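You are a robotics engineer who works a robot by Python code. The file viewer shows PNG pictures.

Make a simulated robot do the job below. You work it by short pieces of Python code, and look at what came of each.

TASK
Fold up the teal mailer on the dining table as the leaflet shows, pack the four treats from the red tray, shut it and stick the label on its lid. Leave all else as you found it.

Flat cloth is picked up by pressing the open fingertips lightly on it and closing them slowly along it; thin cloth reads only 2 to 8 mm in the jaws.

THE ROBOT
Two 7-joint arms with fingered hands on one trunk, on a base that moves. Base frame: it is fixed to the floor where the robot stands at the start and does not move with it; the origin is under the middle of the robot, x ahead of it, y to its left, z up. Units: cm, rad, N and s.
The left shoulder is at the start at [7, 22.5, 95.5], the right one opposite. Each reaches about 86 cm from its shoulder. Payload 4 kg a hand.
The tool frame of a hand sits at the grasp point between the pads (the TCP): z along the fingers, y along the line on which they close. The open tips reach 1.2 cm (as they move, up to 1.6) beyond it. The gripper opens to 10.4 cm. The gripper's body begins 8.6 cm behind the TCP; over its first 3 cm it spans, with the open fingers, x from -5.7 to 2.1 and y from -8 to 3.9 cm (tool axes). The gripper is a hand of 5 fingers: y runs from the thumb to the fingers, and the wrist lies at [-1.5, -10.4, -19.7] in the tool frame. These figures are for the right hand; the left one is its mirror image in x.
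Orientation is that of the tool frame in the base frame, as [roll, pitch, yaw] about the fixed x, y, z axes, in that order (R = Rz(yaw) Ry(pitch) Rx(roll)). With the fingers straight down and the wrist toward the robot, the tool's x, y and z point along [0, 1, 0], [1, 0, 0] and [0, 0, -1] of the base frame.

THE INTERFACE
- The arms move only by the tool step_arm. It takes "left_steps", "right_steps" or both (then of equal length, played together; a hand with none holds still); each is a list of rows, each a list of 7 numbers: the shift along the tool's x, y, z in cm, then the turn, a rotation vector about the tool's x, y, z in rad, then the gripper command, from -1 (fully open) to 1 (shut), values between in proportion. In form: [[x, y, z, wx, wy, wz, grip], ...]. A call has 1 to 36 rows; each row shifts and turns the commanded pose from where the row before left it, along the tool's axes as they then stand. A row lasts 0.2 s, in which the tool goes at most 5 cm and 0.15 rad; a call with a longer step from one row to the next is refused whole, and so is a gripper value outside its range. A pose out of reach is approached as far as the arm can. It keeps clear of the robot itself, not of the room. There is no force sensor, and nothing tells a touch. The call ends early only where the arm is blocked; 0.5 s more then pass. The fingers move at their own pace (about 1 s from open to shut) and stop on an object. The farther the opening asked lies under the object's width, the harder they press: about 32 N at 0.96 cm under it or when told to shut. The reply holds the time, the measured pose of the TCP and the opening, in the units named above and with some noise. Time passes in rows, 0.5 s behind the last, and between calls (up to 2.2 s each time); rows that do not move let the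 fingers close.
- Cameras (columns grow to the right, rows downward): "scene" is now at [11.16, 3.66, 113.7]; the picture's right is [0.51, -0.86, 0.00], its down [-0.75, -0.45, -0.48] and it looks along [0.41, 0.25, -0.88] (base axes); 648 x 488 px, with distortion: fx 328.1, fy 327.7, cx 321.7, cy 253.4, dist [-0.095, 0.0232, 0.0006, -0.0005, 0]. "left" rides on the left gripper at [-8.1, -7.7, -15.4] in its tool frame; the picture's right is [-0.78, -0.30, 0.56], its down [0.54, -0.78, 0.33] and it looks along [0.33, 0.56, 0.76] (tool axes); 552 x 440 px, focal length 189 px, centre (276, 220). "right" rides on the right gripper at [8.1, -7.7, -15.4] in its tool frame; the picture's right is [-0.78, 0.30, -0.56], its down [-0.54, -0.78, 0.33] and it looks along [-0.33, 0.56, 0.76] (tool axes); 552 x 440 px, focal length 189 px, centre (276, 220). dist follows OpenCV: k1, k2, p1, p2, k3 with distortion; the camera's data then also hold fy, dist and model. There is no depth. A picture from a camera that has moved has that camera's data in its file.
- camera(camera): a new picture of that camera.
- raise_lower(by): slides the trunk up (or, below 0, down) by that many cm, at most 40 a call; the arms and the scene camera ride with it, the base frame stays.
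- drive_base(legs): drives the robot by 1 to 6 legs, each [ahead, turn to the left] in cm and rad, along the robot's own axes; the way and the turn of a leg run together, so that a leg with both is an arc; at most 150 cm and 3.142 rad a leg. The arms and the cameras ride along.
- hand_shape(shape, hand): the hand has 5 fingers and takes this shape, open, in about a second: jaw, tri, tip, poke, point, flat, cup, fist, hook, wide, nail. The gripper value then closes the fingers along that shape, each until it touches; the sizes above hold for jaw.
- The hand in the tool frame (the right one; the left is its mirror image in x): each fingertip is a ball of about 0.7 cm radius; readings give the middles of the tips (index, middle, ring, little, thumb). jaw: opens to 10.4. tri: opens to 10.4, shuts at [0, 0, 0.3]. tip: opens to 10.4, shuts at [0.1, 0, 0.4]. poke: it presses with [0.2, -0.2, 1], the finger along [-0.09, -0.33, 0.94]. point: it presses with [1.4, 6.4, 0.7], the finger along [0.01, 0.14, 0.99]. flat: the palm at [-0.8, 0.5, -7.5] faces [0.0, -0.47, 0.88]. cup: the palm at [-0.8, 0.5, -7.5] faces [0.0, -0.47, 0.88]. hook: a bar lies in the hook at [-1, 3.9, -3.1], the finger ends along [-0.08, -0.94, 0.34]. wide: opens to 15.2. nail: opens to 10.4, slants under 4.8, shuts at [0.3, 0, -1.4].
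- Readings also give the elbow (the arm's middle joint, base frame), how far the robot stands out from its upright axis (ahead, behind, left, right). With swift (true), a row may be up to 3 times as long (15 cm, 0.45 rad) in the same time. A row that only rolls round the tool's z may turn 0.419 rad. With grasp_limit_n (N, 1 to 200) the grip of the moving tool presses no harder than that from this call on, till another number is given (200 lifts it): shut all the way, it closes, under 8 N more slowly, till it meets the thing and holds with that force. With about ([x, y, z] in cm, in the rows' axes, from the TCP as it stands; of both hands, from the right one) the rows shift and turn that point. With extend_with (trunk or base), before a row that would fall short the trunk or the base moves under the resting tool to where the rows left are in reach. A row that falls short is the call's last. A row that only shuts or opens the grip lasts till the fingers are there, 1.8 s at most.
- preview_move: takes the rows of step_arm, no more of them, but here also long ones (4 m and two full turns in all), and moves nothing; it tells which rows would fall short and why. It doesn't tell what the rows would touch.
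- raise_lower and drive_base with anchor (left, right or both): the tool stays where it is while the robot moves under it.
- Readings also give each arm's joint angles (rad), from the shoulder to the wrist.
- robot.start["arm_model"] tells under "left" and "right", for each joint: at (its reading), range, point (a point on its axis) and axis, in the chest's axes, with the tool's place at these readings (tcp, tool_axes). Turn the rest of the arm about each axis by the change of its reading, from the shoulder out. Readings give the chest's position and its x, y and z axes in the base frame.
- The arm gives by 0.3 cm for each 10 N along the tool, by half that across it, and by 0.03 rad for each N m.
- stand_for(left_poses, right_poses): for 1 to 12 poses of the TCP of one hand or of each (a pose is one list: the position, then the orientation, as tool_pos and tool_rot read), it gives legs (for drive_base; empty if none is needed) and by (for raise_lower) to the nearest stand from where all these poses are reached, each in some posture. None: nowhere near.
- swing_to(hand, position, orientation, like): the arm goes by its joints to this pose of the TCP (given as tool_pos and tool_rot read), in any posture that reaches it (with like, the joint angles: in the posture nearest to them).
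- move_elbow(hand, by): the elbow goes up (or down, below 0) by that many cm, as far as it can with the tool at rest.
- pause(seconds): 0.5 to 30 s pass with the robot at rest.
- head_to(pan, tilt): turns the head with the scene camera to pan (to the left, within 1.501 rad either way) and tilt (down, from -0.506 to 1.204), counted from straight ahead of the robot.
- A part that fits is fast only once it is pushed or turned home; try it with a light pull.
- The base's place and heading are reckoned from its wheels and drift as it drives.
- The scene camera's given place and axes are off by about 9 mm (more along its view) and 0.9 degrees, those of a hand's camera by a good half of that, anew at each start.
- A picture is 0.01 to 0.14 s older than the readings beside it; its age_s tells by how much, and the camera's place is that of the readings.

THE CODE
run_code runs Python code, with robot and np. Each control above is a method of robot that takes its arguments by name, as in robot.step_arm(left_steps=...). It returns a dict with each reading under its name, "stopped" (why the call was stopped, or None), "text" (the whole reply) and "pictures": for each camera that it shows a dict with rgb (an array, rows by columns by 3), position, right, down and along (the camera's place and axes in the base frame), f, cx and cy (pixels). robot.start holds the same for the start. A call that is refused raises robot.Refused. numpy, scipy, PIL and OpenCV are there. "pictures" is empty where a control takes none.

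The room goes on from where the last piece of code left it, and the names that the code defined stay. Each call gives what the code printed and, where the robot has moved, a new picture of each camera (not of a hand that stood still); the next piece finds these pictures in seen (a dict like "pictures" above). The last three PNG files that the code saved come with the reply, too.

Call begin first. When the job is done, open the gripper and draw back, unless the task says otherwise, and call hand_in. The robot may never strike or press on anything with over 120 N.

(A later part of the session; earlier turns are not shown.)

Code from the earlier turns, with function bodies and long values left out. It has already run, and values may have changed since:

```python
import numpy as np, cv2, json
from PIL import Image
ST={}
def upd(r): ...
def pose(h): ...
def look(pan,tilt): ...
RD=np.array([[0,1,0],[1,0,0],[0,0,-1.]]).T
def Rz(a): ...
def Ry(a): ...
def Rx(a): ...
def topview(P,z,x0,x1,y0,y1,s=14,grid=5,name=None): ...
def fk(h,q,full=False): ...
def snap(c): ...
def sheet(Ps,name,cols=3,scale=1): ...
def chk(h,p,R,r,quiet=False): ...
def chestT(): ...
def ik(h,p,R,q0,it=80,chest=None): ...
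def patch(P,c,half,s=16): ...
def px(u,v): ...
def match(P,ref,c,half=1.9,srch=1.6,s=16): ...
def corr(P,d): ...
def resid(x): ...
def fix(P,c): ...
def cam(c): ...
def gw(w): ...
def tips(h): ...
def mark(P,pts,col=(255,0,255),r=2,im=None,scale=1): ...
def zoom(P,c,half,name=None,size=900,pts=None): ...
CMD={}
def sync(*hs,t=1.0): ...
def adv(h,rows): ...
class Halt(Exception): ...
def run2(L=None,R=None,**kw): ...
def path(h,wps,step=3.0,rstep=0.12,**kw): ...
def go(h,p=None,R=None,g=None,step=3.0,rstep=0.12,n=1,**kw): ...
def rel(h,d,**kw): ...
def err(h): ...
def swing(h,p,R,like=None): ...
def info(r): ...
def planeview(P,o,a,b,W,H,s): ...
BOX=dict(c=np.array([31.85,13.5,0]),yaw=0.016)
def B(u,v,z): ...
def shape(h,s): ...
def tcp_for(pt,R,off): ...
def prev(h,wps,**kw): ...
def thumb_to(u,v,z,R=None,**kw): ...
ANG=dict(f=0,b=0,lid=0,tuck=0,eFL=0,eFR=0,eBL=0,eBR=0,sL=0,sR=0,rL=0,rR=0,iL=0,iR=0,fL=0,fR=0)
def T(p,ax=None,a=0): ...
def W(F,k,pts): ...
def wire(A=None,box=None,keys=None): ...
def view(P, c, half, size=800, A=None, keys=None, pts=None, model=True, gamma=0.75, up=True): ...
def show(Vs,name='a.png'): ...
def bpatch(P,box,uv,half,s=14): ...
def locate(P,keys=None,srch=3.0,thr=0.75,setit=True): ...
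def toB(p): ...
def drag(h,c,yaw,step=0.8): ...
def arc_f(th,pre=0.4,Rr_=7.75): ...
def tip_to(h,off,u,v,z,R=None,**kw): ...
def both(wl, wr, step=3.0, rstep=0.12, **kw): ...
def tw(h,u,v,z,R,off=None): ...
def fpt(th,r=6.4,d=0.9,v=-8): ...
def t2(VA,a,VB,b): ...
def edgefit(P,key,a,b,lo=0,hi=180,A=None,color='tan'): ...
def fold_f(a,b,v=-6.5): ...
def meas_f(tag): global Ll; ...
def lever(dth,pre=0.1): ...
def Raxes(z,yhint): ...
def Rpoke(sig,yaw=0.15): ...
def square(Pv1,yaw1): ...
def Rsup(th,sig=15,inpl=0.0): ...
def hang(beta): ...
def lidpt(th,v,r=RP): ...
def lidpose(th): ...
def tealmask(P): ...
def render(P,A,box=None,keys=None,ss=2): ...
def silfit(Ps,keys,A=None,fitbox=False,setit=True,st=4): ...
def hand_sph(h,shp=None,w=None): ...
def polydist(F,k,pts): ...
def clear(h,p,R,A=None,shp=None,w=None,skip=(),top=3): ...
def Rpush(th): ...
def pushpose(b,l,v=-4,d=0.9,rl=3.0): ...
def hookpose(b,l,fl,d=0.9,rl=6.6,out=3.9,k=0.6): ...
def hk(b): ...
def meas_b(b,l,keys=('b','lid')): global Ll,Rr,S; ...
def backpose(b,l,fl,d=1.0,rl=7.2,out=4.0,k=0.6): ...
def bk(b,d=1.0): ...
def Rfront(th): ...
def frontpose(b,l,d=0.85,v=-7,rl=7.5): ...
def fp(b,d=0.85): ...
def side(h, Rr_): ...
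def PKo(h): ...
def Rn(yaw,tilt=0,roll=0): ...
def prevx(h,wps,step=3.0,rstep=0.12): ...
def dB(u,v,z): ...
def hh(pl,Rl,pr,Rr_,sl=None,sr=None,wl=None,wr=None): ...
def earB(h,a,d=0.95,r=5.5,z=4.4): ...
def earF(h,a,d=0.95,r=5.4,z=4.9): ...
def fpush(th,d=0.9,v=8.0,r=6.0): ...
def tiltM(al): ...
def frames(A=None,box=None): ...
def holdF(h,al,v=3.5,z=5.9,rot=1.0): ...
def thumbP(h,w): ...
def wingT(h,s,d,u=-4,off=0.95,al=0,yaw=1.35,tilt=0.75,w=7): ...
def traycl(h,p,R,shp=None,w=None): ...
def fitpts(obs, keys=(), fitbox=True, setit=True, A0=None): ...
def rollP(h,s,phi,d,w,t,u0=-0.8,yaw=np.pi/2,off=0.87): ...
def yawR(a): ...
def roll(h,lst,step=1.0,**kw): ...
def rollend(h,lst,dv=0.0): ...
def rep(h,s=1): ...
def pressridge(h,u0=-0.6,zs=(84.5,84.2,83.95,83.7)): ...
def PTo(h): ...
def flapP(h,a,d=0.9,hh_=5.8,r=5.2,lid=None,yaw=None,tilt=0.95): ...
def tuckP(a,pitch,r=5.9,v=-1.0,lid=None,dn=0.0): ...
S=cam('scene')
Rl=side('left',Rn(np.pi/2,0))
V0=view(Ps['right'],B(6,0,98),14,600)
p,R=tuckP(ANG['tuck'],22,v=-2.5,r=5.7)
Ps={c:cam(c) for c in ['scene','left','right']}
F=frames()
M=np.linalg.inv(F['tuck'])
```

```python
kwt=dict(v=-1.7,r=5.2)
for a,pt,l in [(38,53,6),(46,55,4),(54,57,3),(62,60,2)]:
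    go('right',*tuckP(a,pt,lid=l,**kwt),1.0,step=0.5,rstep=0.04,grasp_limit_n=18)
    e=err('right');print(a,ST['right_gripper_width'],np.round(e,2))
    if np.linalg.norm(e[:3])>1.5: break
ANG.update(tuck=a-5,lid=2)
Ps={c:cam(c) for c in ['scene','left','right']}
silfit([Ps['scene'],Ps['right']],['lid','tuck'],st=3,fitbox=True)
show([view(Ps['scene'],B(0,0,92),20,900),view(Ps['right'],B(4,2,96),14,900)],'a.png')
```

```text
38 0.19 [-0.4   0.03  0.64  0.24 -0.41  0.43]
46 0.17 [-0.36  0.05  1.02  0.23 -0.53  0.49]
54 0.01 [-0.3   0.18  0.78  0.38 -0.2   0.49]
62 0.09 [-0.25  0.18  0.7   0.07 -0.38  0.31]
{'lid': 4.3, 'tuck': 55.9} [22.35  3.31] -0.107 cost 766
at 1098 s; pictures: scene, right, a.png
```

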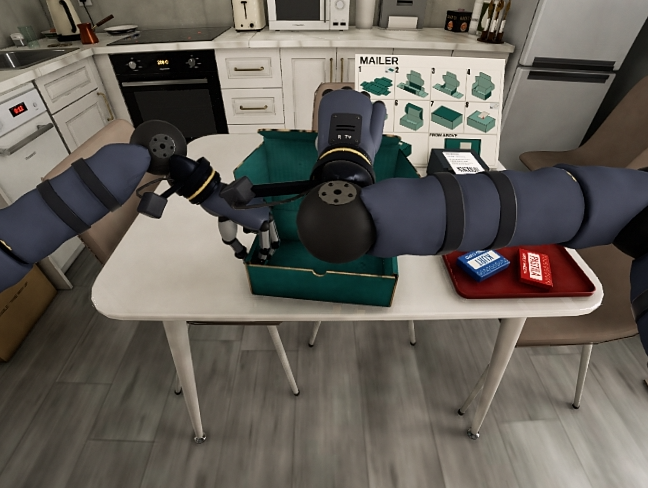

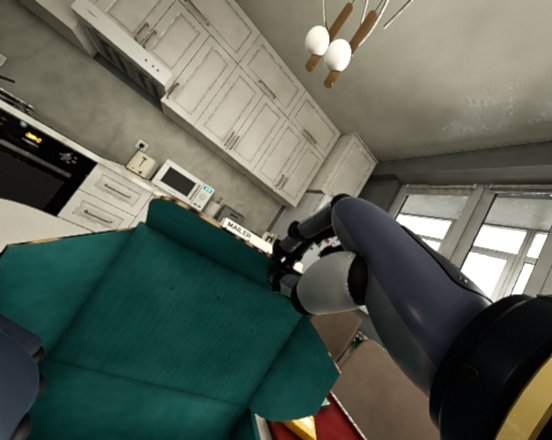

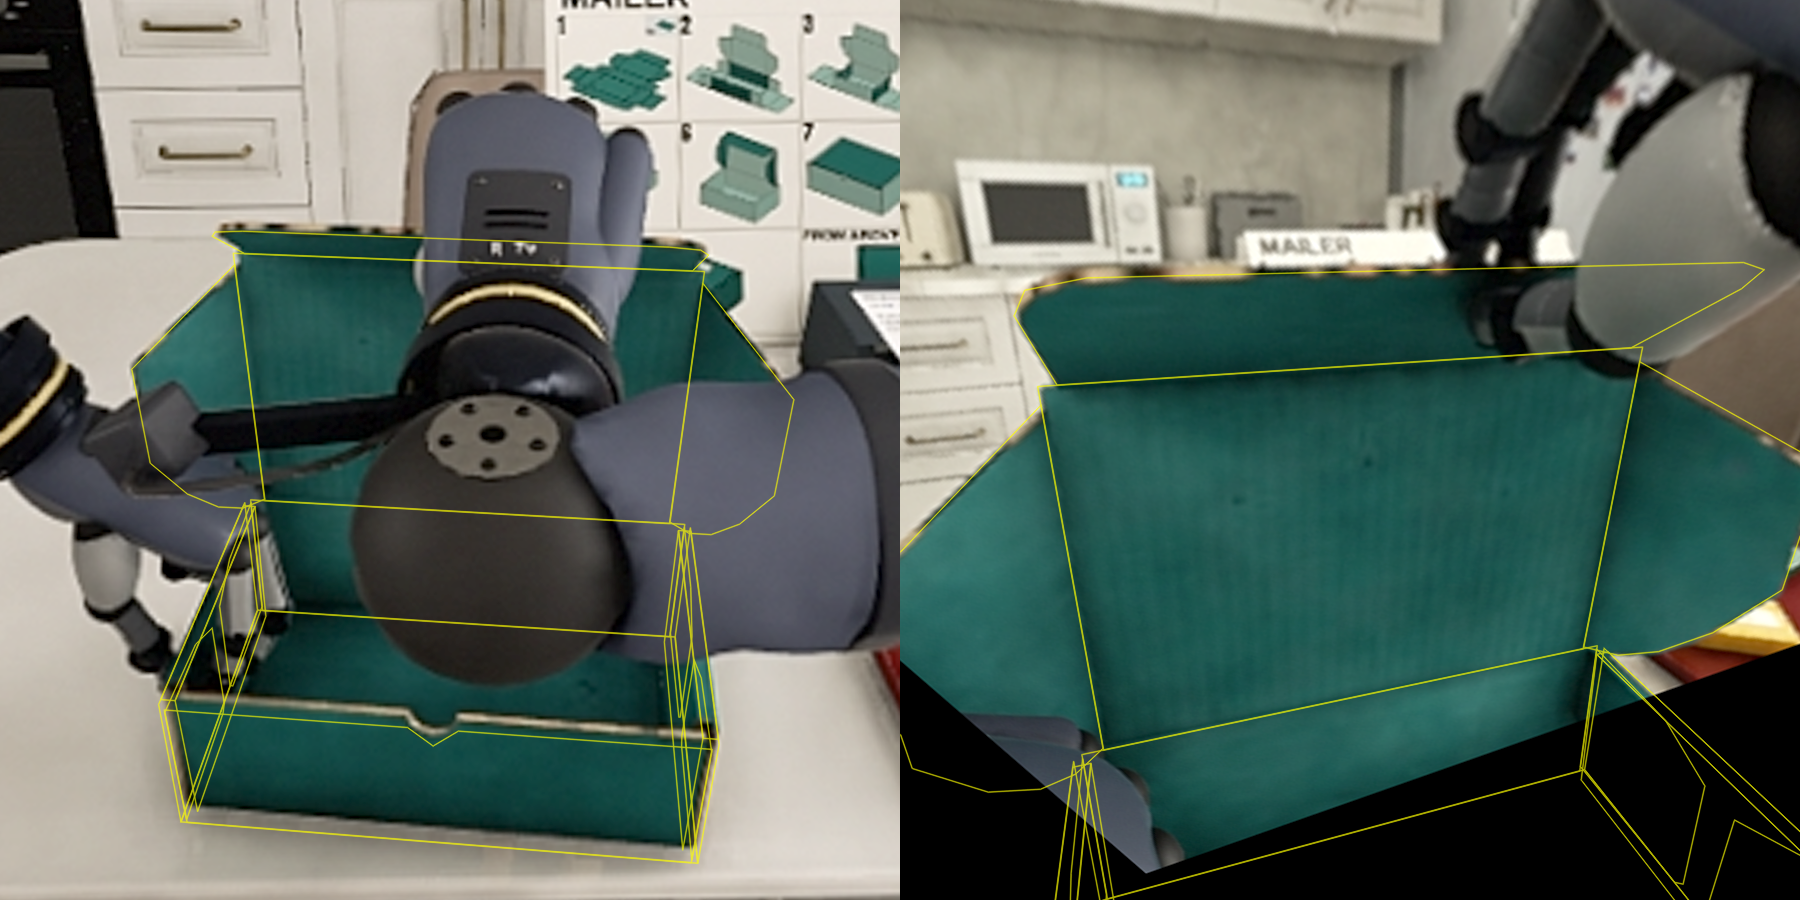

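```python
for a,pt,l in [(70,63,3),(78,66,3),(86,69,3),(94,72,3),(101,74,3)]:
    p,R=tuckP(a,pt,lid=l,**kwt)
    print(hh(*pose('left'),p,R,'tri','tri',0.8,0.3),end=' ')
    go('right',p,R,1.0,step=0.5,rstep=0.04)
    e=err('right');print(a,ST['right_gripper_width'],np.round(e,2),np.round(err('left'),2)[:3])
    if np.linalg.norm(e[:3])>1.3: break
ANG.update(tuck=a-3,lid=2)
Ps={c:cam(c) for c in ['scene','left','right']}
print(ST['right_joint angles'])
show([view(Ps['scene'],B(0,0,88),20,600),view(Ps['right'],B(4,2,94),14,600),view(Ps['left'],B(2,-8,88),14,600)],'a.png')
```

```text
(7.5, 29, 29) 70 0.19 [-0.19  0.11  0.49  0.08 -0.36  0.51] [-0.17 -0.02  0.15]
(7.2, 29, 29) 78 0.09 [-0.17  0.02  0.58  0.18 -0.52  0.16] [-0.17 -0.01  0.15]
(7.1, 29, 29) 86 0.06 [-0.28  0.1   0.52  0.37 -0.34  0.39] [-0.21 -0.02  0.14]
(7.2, 29, 29) 94 0.06 [-0.24  0.22  0.53  0.4  -0.62  0.16] [-0.21  0.05  0.16]
(7.6, 29, 29) 101 0.05 [-0.29  0.06  0.62  0.28 -1.18  0.39] [-0.21  0.05  0.16]
[1.669, 0.356, -1.838, 2.056, -0.36, -1.864, 1.735]
at 1102 s; pictures: scene, right, a.png
```

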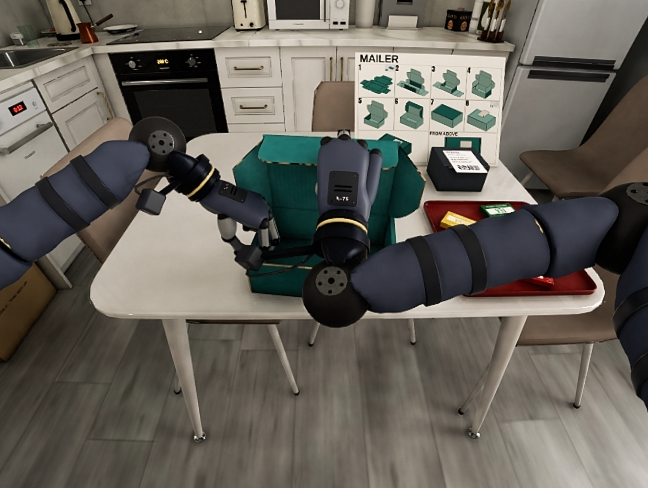

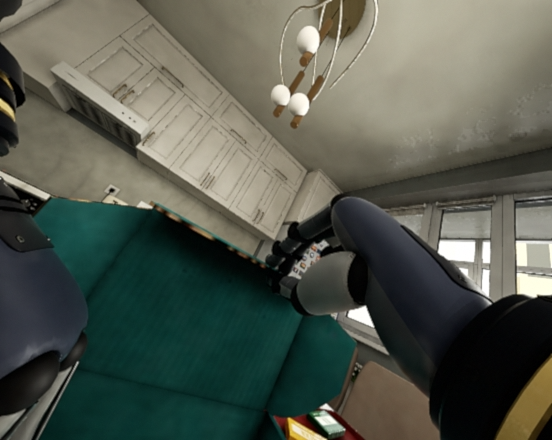

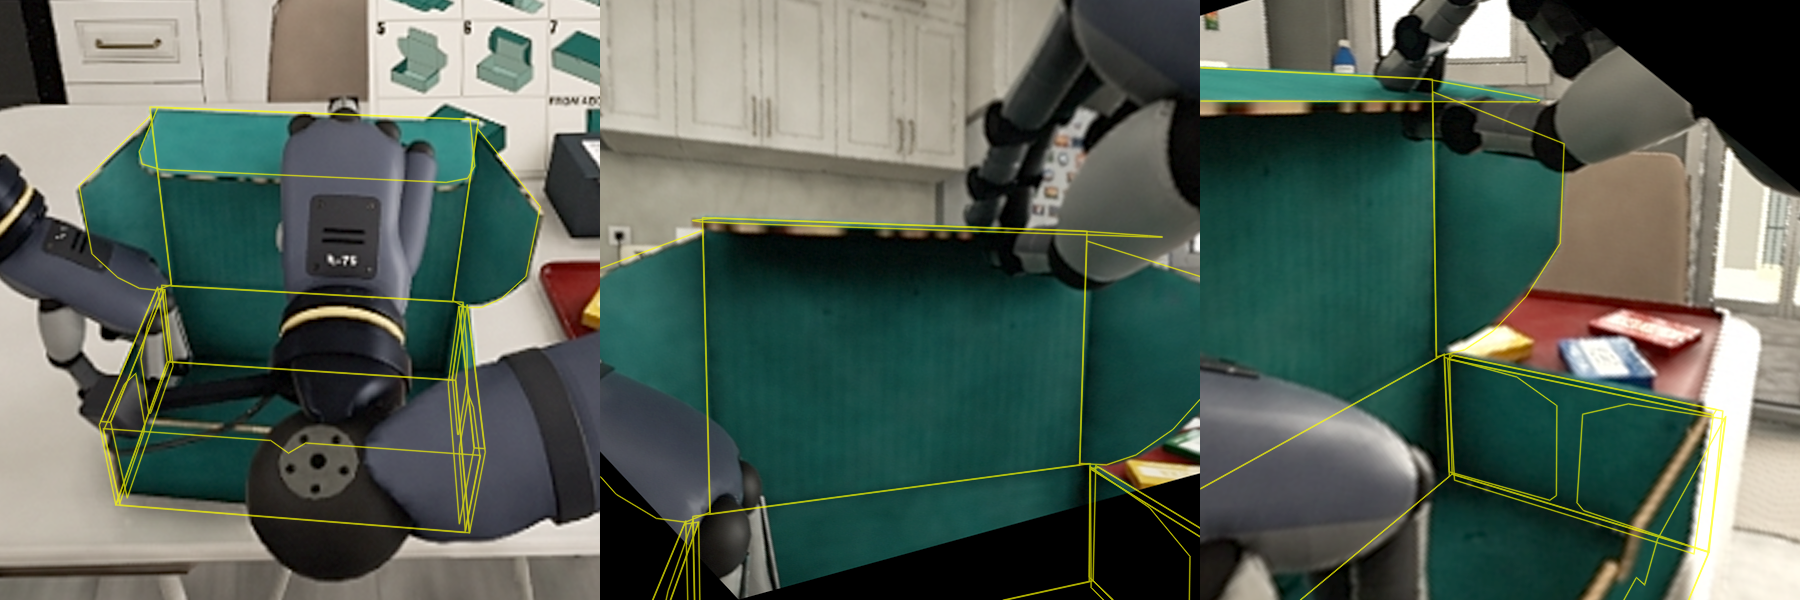

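```python
for a,pt,l in [(90,70,3),(80,66,3),(72,63,3),(66,61,3)]:
    go('right',*tuckP(a,pt,lid=l,**kwt),1.0,step=0.6,rstep=0.04)
    e=err('right');print(a,ST['right_gripper_width'],np.round(e,2))
go('right',None,None,gw(4));go('right',None,None,gw(4))
p,R=CMD['right']
go('right',p-R[:,2]*6,R,step=2)
go('right',B(-8,-20,100),side('right',Rn(0.5,-0.5)))
ANG.update(tuck=62,lid=3)
Ps={c:cam(c) for c in ['scene','left','right']}
silfit([Ps['scene'],Ps['right']],['lid','tuck','b'],st=3,fitbox=True)
show([view(Ps['scene'],B(0,0,88),20,900),view(Ps['right'],B(2,0,90),18,900)],'a.png')
```

```text
90 0.0 [-0.14  0.09  0.29  0.08 -0.86  0.11]
80 0.0 [-0.16  0.08  0.34  0.3  -0.42  0.34]
72 0.0 [-0.04  0.14  0.24  0.1  -0.13  0.39]
66 0.0 [-0.03  0.16  0.07  0.22 -0.08  0.34]
{'lid': -5.9, 'tuck': 63.1, 'b': 96.1} [25.61  4.22] 0.077 cost 1179
at 1111 s; pictures: scene, right, a.png
```

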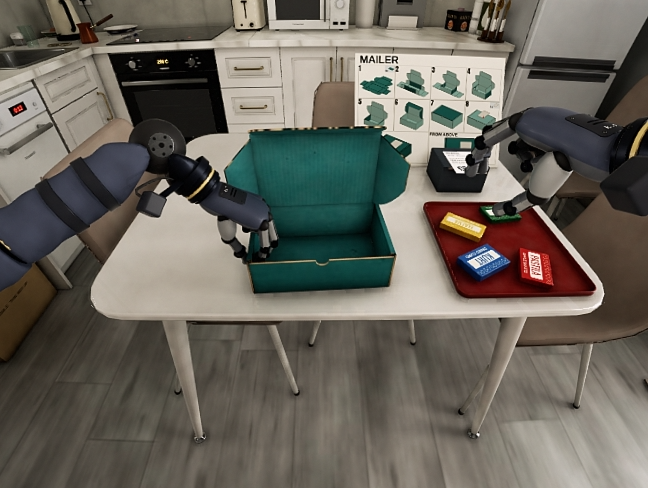

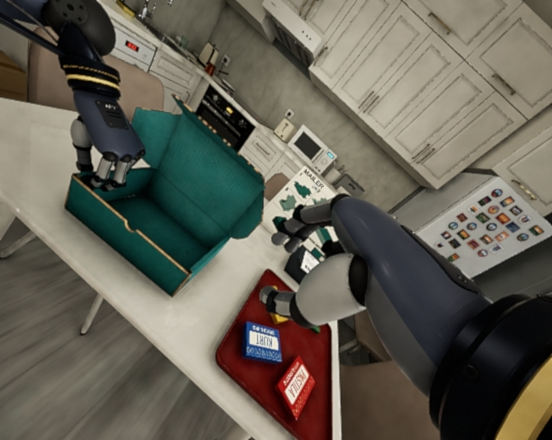

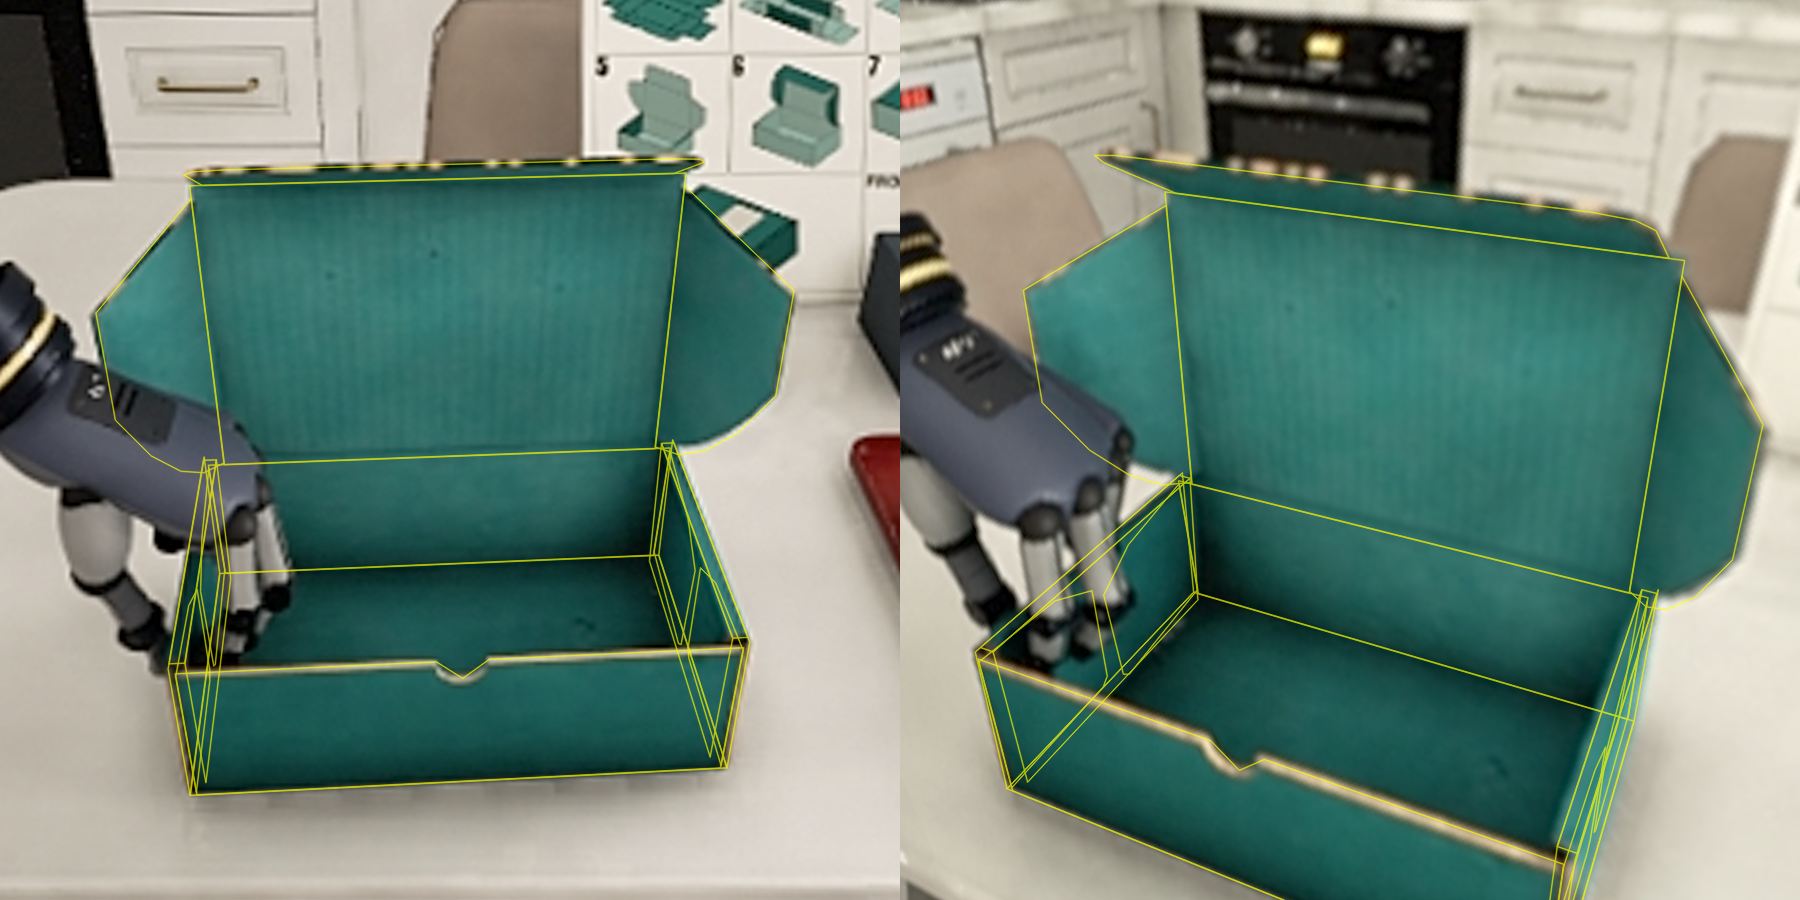

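```python
go('left',CMD['left'][0]+np.array([0,0,0.3]),None,1.0)
go('left',None,None,gw(3.2));go('left',None,None,gw(3.2))
go('left',CMD['left'][0]+np.array([-1,0,6]),None,step=2)
go('left',np.array([6,28,93]),side('left',Rn(0.9,-0.2)))
go('right',np.array([4,-36,100]),Rn(0.5,-0.3))
upd(robot.drive_base(legs=[[13,0]]));upd(robot.raise_lower(by=6));sync('left','right')
look(0,0.85);S=cam('scene');ANG.update(b=90,lid=0)
silfit([S],['lid','tuck','fL','fR'],st=3,fitbox=True)
V0=view(S,B(0,0,86),20,700)
look(-0.6,0.8);S2=cam('scene')
im=topview(S2,77.3,12,50,-50,-16,s=24)
Image.fromarray(im).save('b.png');show([V0],'a.png');print(ST['robot x, y, heading'],S2['position'])
```

```text
{'lid': 3.1, 'tuck': 61.3, 'fL': 55.9, 'fR': 57.1} [25.61  4.29] 0.074 cost 879
[-21.72, 4.18, -0.005] [ -9.8   -1.13 124.61]
at 1126 s; pictures: scene, right, left, b.png, a.png
```

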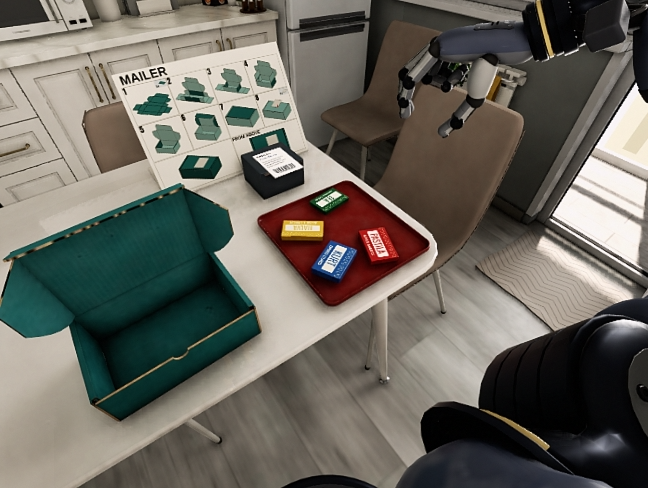

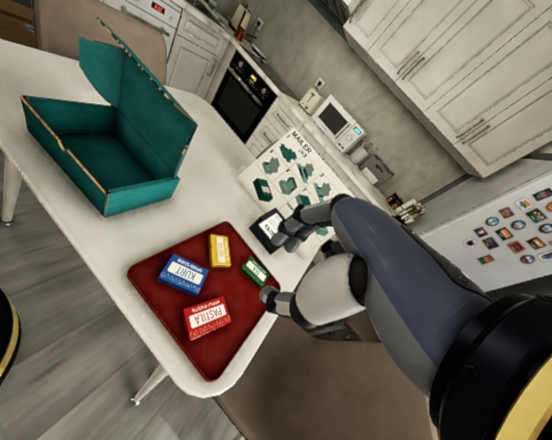

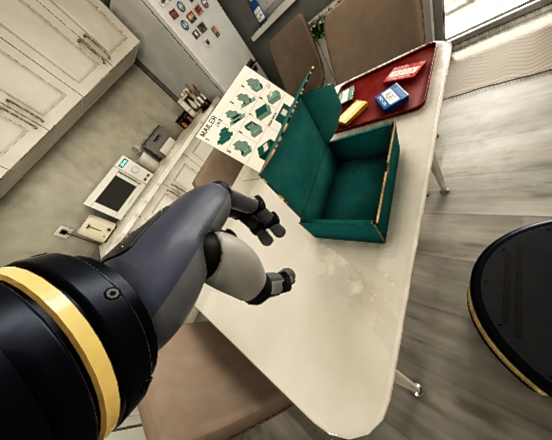

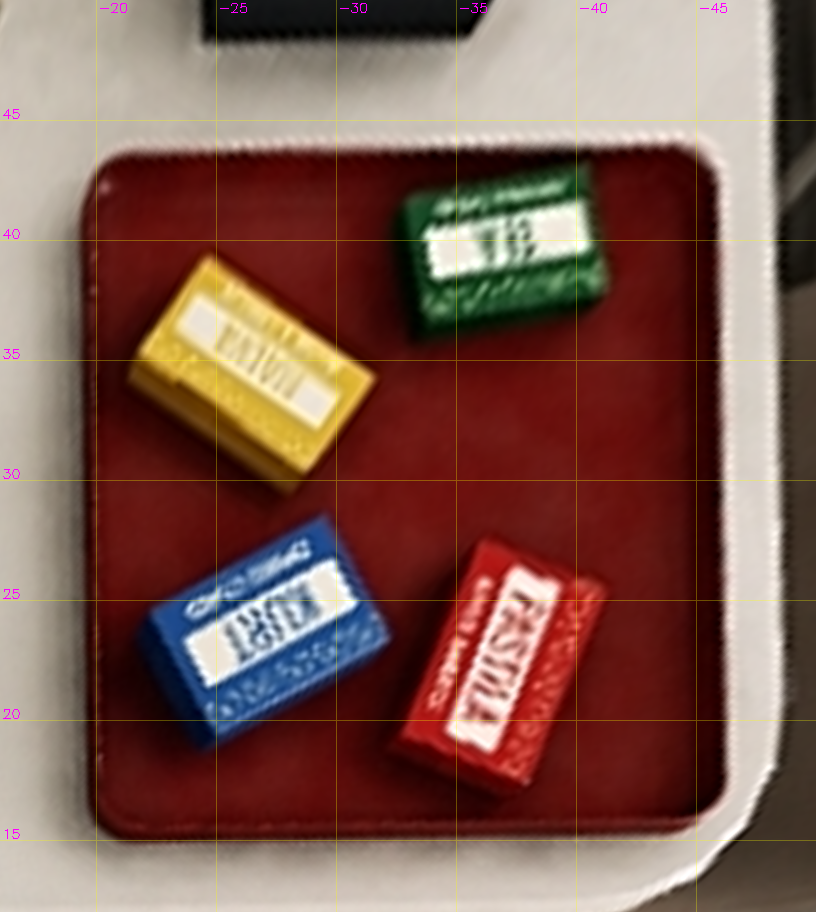

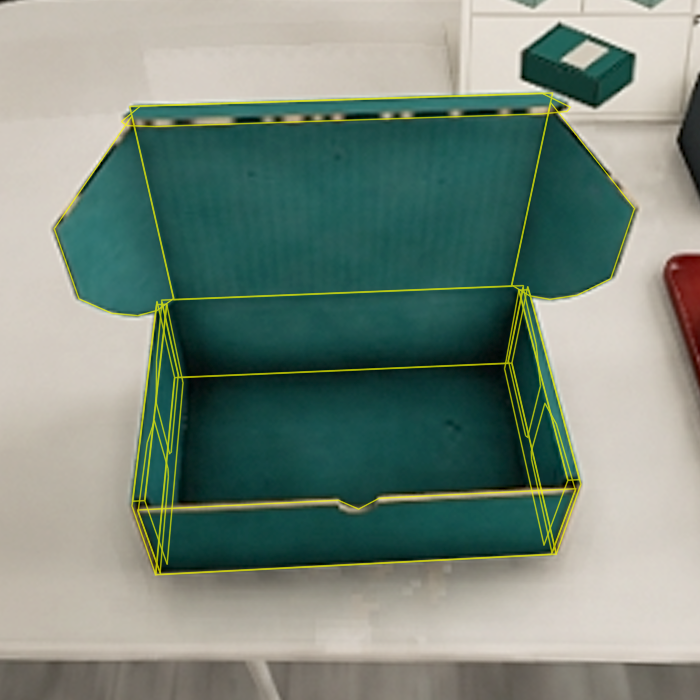

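```python
TR={'KURT':dict(c=[24.05,-27.3],yaw=0.484,w=5.8,l=8.2),'PASTILA':dict(c=[22.5,-37.1],yaw=1.19,w=5.55,l=8.8),'HALVA':dict(c=[34.85,-26.7],yaw=-0.632,w=5.0,l=8.64),'TEA':dict(c=[39.95,-37.2],yaw=0.135+np.pi/2,w=7.7,l=5.4)}
def trect(n,z):
    t=TR[n];return np.array([np.r_[t['c'],z]+Rz(t['yaw'])@np.array([a*t['w']/2,b*t['l']/2,0]) for a,b in[(1,1),(1,-1),(-1,-1),(-1,1)]])
def tpose(n,z):
    t=TR[n];R=Rn(t['yaw']);return np.r_[t['c'],z]-R@np.array([-0.2,0,0]),R
look(-0.3,0.85)
go('right',np.array([16,-30,92]),Rn(0.484),gw(7.8))
go('right',*tpose('KURT',83),gw(7.8));go('right',None,None,gw(7.8))
P=cam('right');print(ST['right_joint angles'])
pts=np.vstack([trect(n,77.3) for n in TR])
show([view(P,[25,-28,77],8,900,model=False,pts=pts),view(P,[30,-32,77],16,900,model=False,pts=pts)],'a.png')
```

```text
[1.435, 1.494, -1.461, 2.159, 1.412, -0.92, 0.225]
at 1131 s; pictures: scene, right, a.png
```

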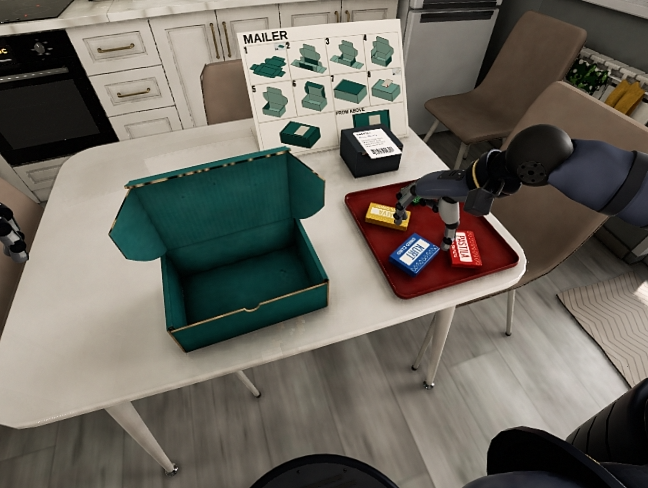

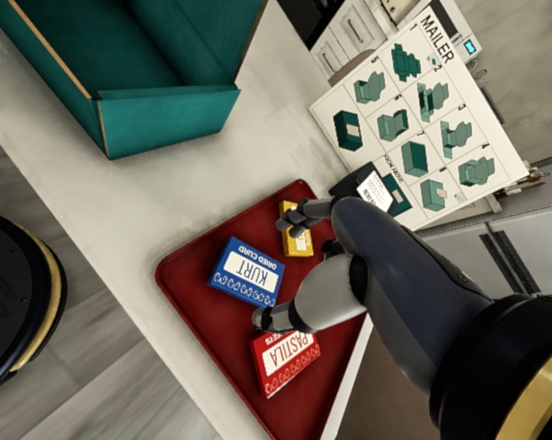

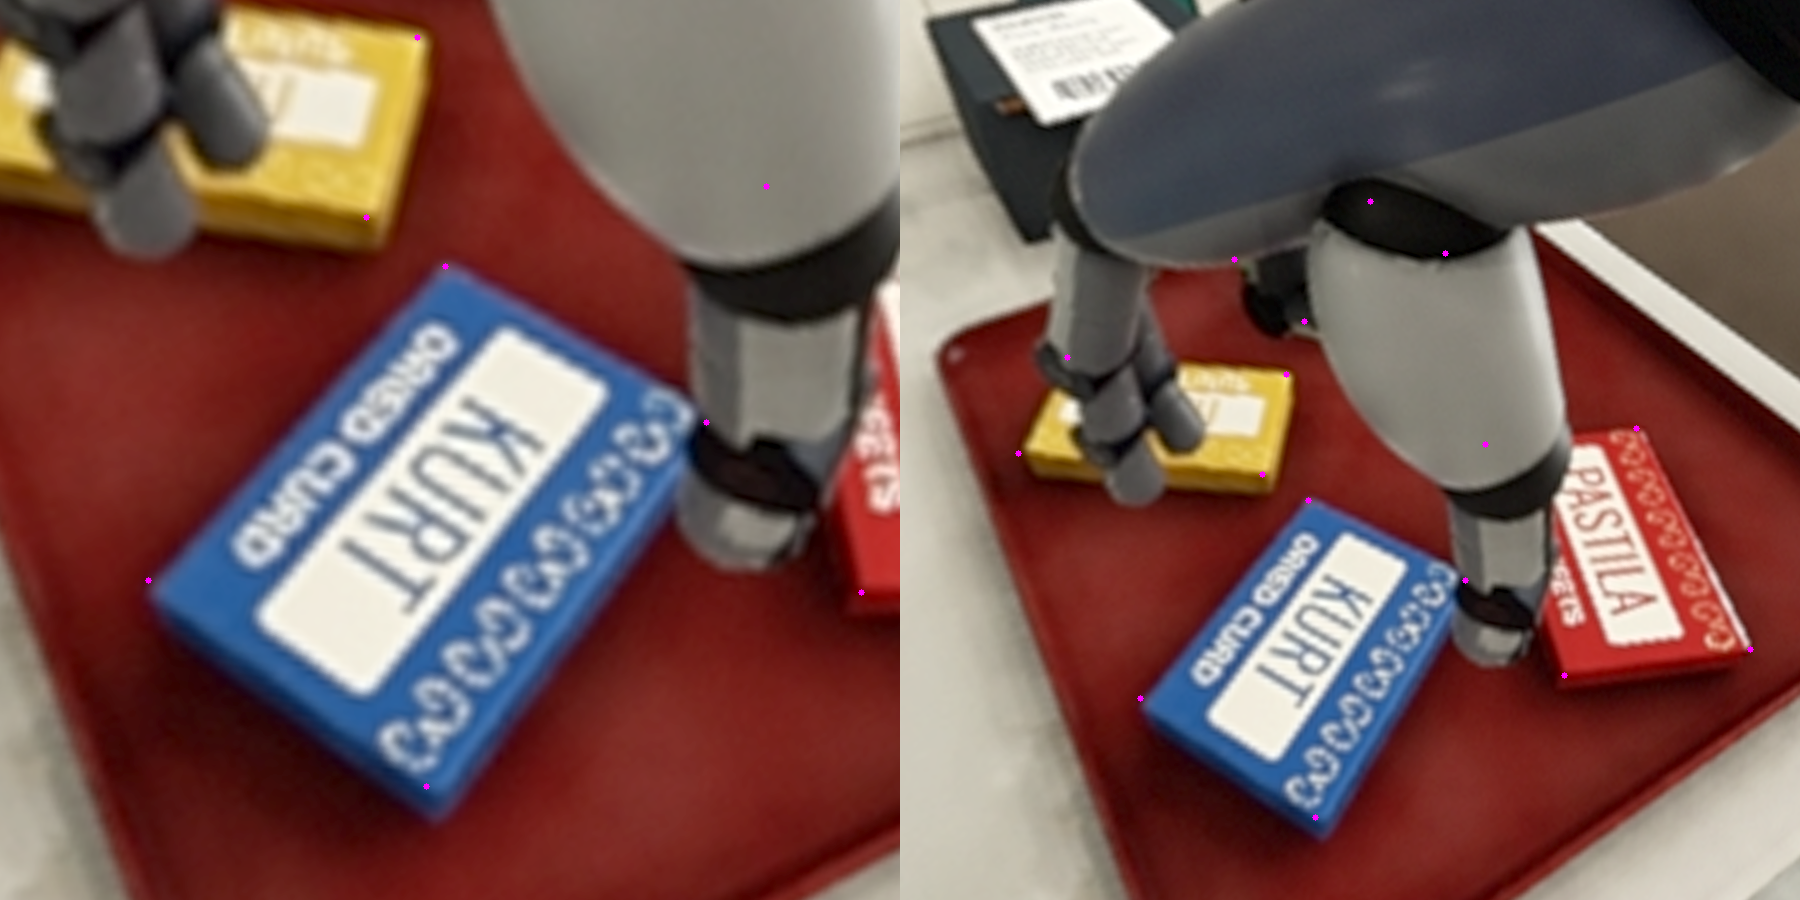

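```python
for n in TR: TR[n]['c']=list(np.array(TR[n]['c'])+[-0.1,-0.1])
ZG=76.65
def pick(n,op=2.0):
    t=TR[n];g=gw(t['w']+op)
    go('right',*tpose(n,83),g);go('right',None,None,g)
    go('right',*tpose(n,78.5),g,step=2);go('right',*tpose(n,ZG),g,step=1)
    print('at grasp',np.round(err('right'),2))
    go('right',None,None,1.0,grasp_limit_n=12)
    w=ST['right_gripper_width'];print(n,'width',w)
    assert abs(w-t['w'])<0.7
    go('right',*tpose(n,79),1.0,step=1);go('right',*tpose(n,87.5),1.0,step=2.5)
    print('lifted',ST['right_gripper_width'])
def over(u,v):
    RB=side('right',RD)
    for p in [B(-5,-17,87.5),B(-4,v,87.5),B(u,v,87)]: print(clear('right',p,RB,None,'tri',5.8,top=1),end=' ')
    path('right',[(B(-5,-17,87.5),side('right',Rn(0.1))),(B(-4,v+0.2,87.5),RB),(B(u,v+0.2,87),RB)],step=2.5,rstep=0.1)
pick('KURT');over(0,5.0)
Ps={c:cam(c) for c in ['scene','right']}
print(ST['right_joint angles'],ST['right_gripper_width'])
show([view(Ps['scene'],B(0,0,84),18,900),view(Ps['right'],B(0,4,82),13,900)],'a.png')
```

```text
at grasp [ 0.1  -0.1   0.21 -0.03 -0.06 -0.05]
KURT width 5.89
lifted 5.45
[(1.9, 'fR', 2)] [(3.6, 'f', 8)] [(1.5, 'tuck', 22)] [1.602, 0.229, -1.504, 1.958, 0.981, -1.669, 1.606] 5.35
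at 1141 s; pictures: scene, right, a.png
```

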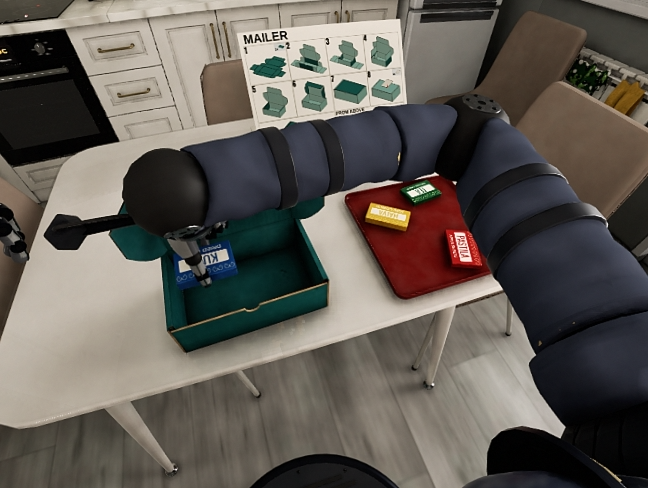

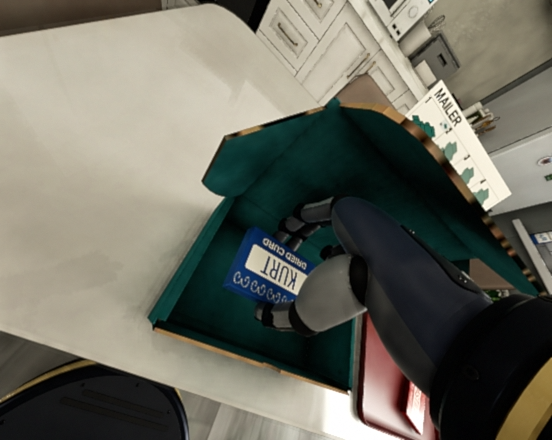

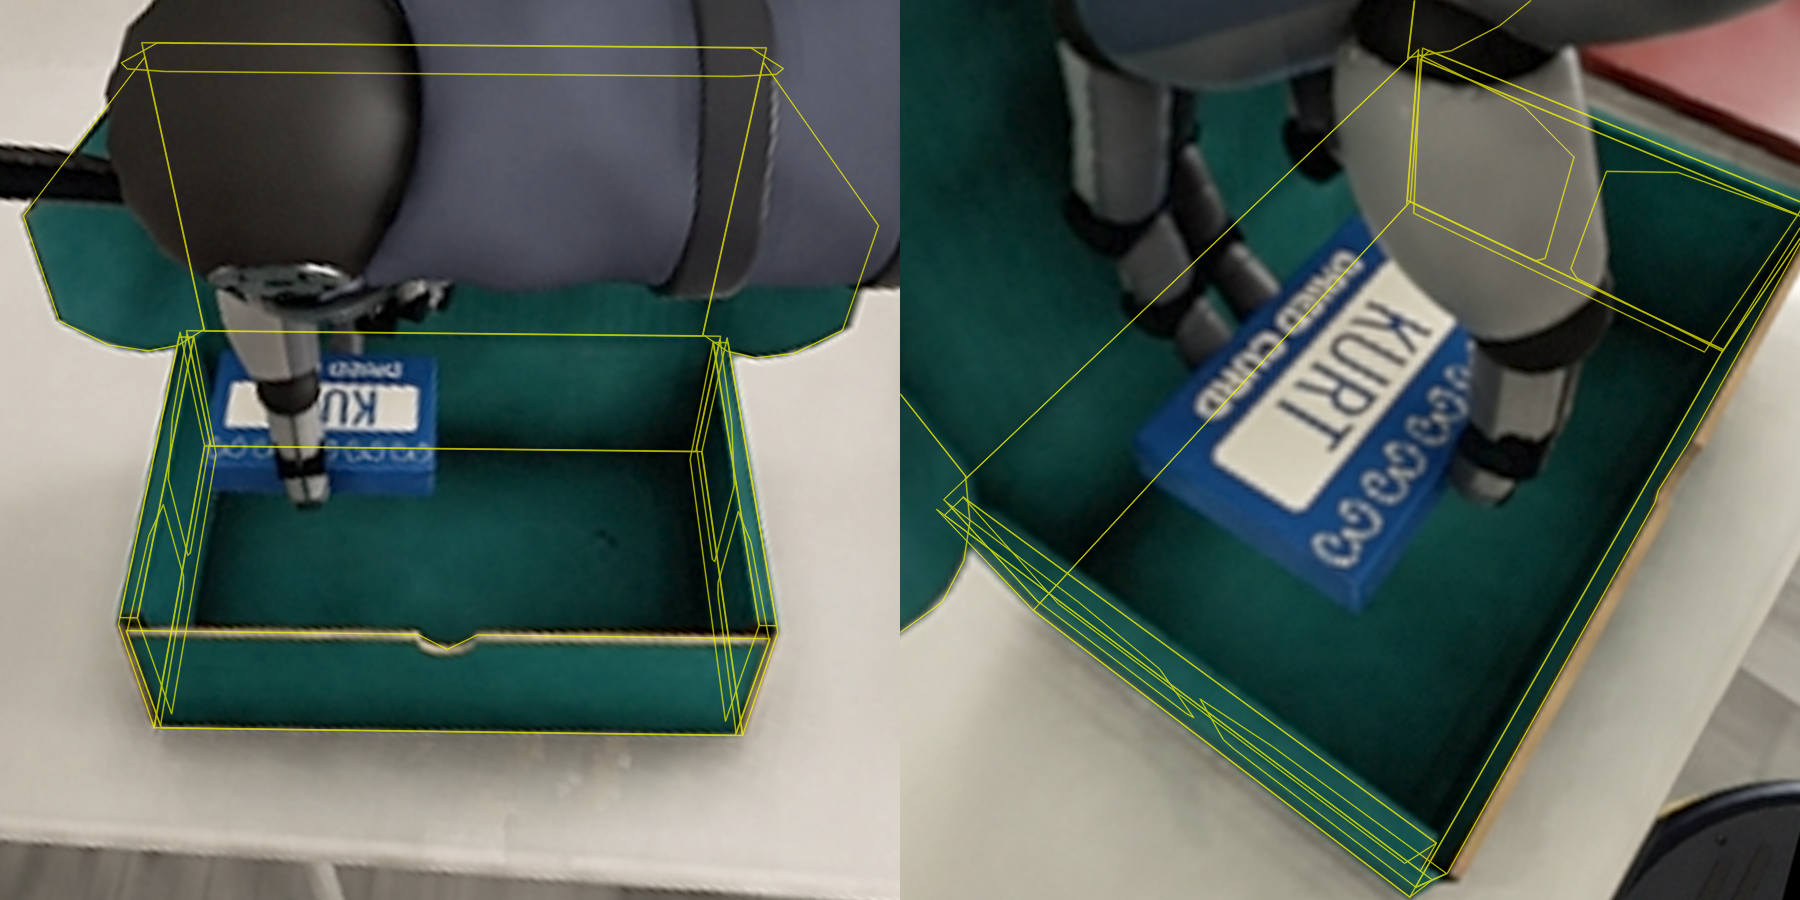

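```python
def place(u,v,z0,zmin,w,op=1.4):
    RB=side('right',RD)
    go('right',B(u,v+0.2,z0+1.0),RB,step=2);go('right',B(u,v+0.2,z0),RB,step=0.5)
    e0=err('right')[2];z=z0
    while z>zmin:
        z-=0.25;go('right',B(u,v+0.2,z),RB);e=err('right')[2];print(round(z,2),round(e-e0,2),round(pose('right')[0][2],2),end=' | ')
        if e-e0>0.2: break
    go('right',B(u,v+0.2,z+0.1),RB)
    go('right',None,None,gw(w+op));go('right',None,None,gw(w+op))
    go('right',B(u,v+0.2,z+3),RB,step=1);go('right',B(u-0.8,v+0.2,86),RB,step=2.5)
place(0.3,4.8,77.2,76.1,5.8)
Ps={c:cam(c) for c in ['scene','right']}
show([view(Ps['scene'],B(0,0,80),15,900),view(Ps['right'],B(0,4,78),10,900)],'a.png')
```

```text
76.95 -0.03 77.01 | 76.7 0.05 76.84 | 76.45 0.17 76.71 | 76.2 0.38 76.67 |
at 1150 s; pictures: scene, right, a.png
```

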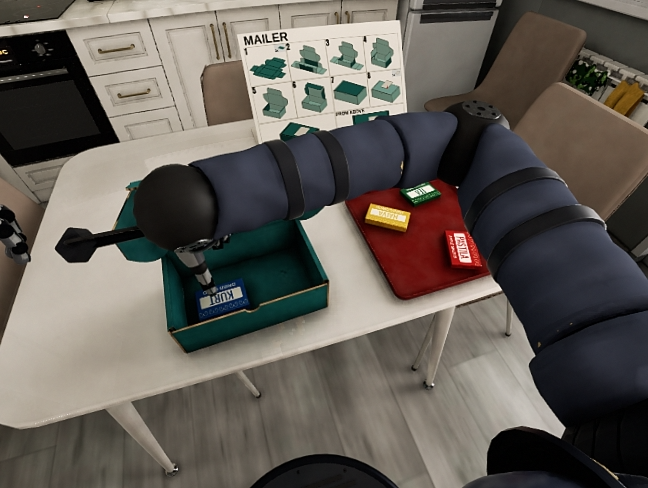

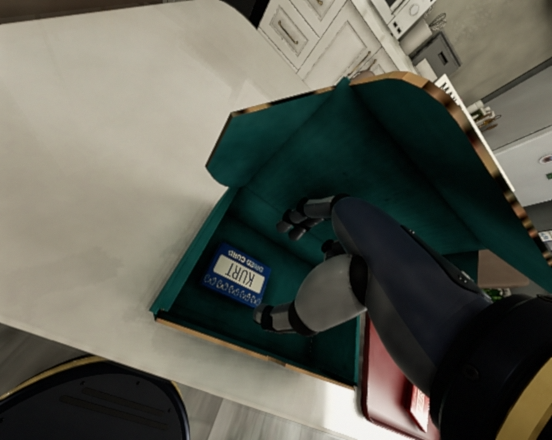

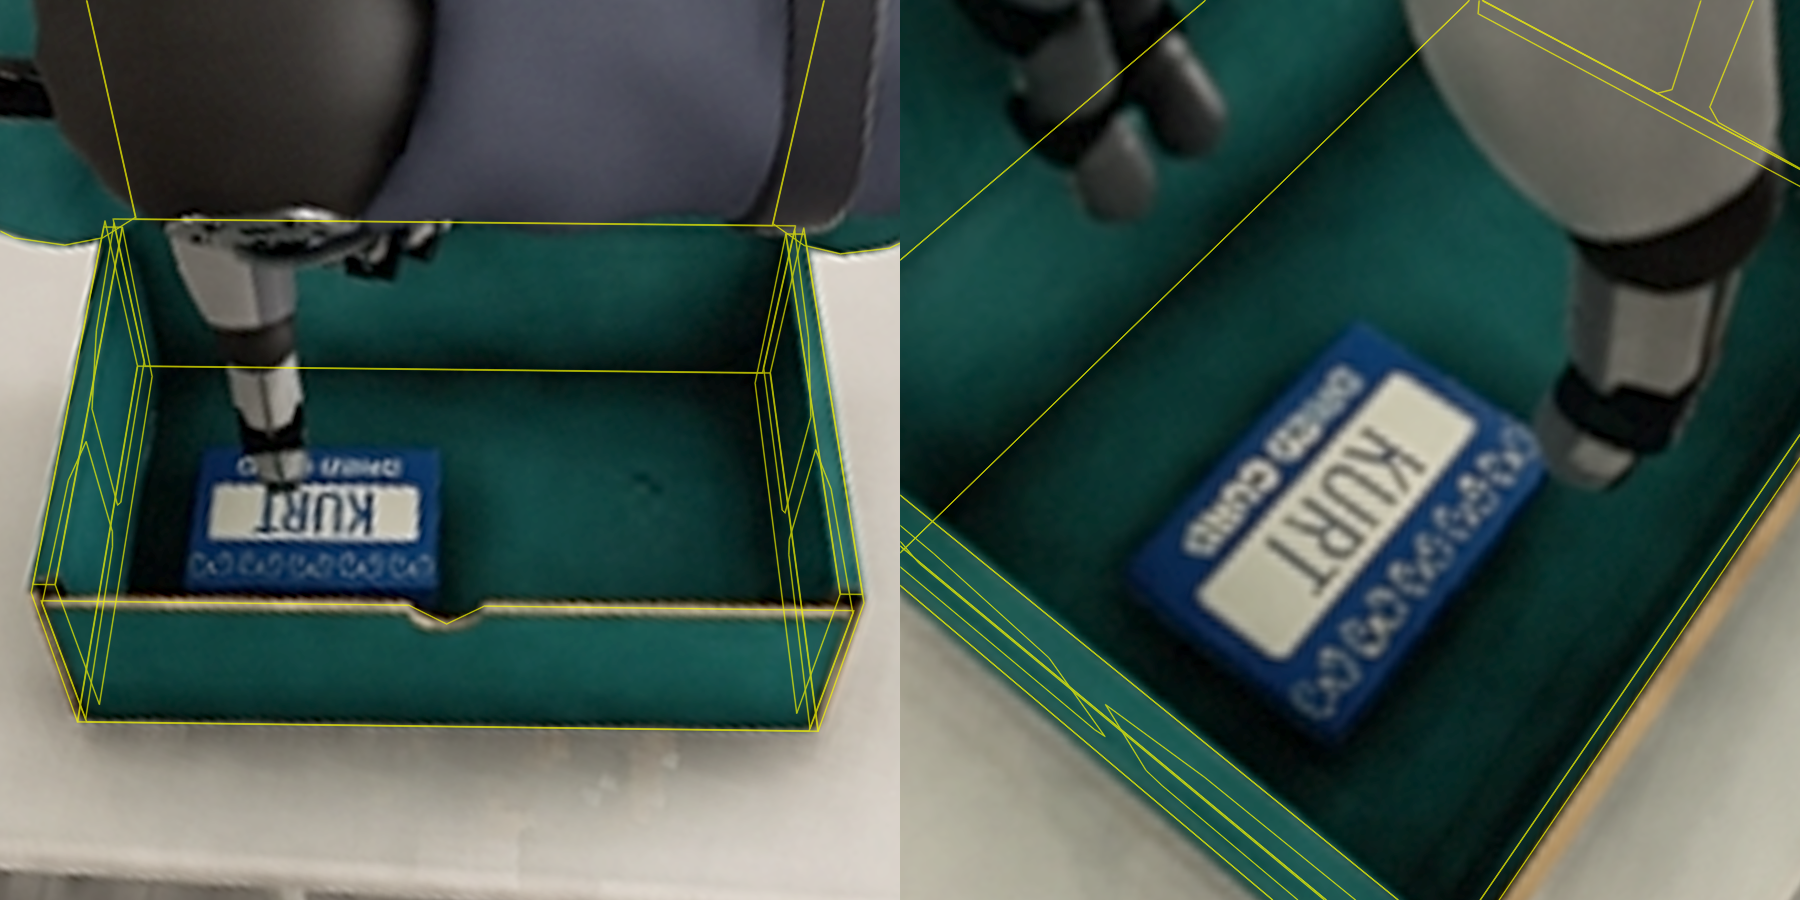

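```python
def back(v):
    RB=side('right',RD)
    path('right',[(B(-5,v,88),RB),(B(-6.5,-17,88),side('right',Rn(0.1)))],step=3)
back(4.8)
go('right',*tpose('PASTILA',87))
pick('PASTILA')
go('right',np.array([20,-26,87.5]),Rn(0.5),1.0,step=2.5,rstep=0.1)
over(0,-4.6)
P=cam('right');V0=view(P,B(0,-3,82),13,900)
place(0.3,-4.6,77.2,76.1,5.55)
Ps={c:cam(c) for c in ['scene','right']}
show([V0,view(Ps['right'],B(0,0,78),12,900)],'a.png')
```

```text
at grasp [-0.04  0.02  0.09  0.2  -0.2   0.01]
PASTILA width 5.35
lifted 5.15
[(1.9, 'fR', 2)] [(3.6, 'f', 8)] [(1.5, 'tuck', 22)] 76.95 0.03 77.15 | 76.7 -0.05 76.82 | 76.45 0.07 76.69 | 76.2 0.19 76.56 | 75.95 0.4 76.52 |
at 1176 s; pictures: scene, right, a.png
```

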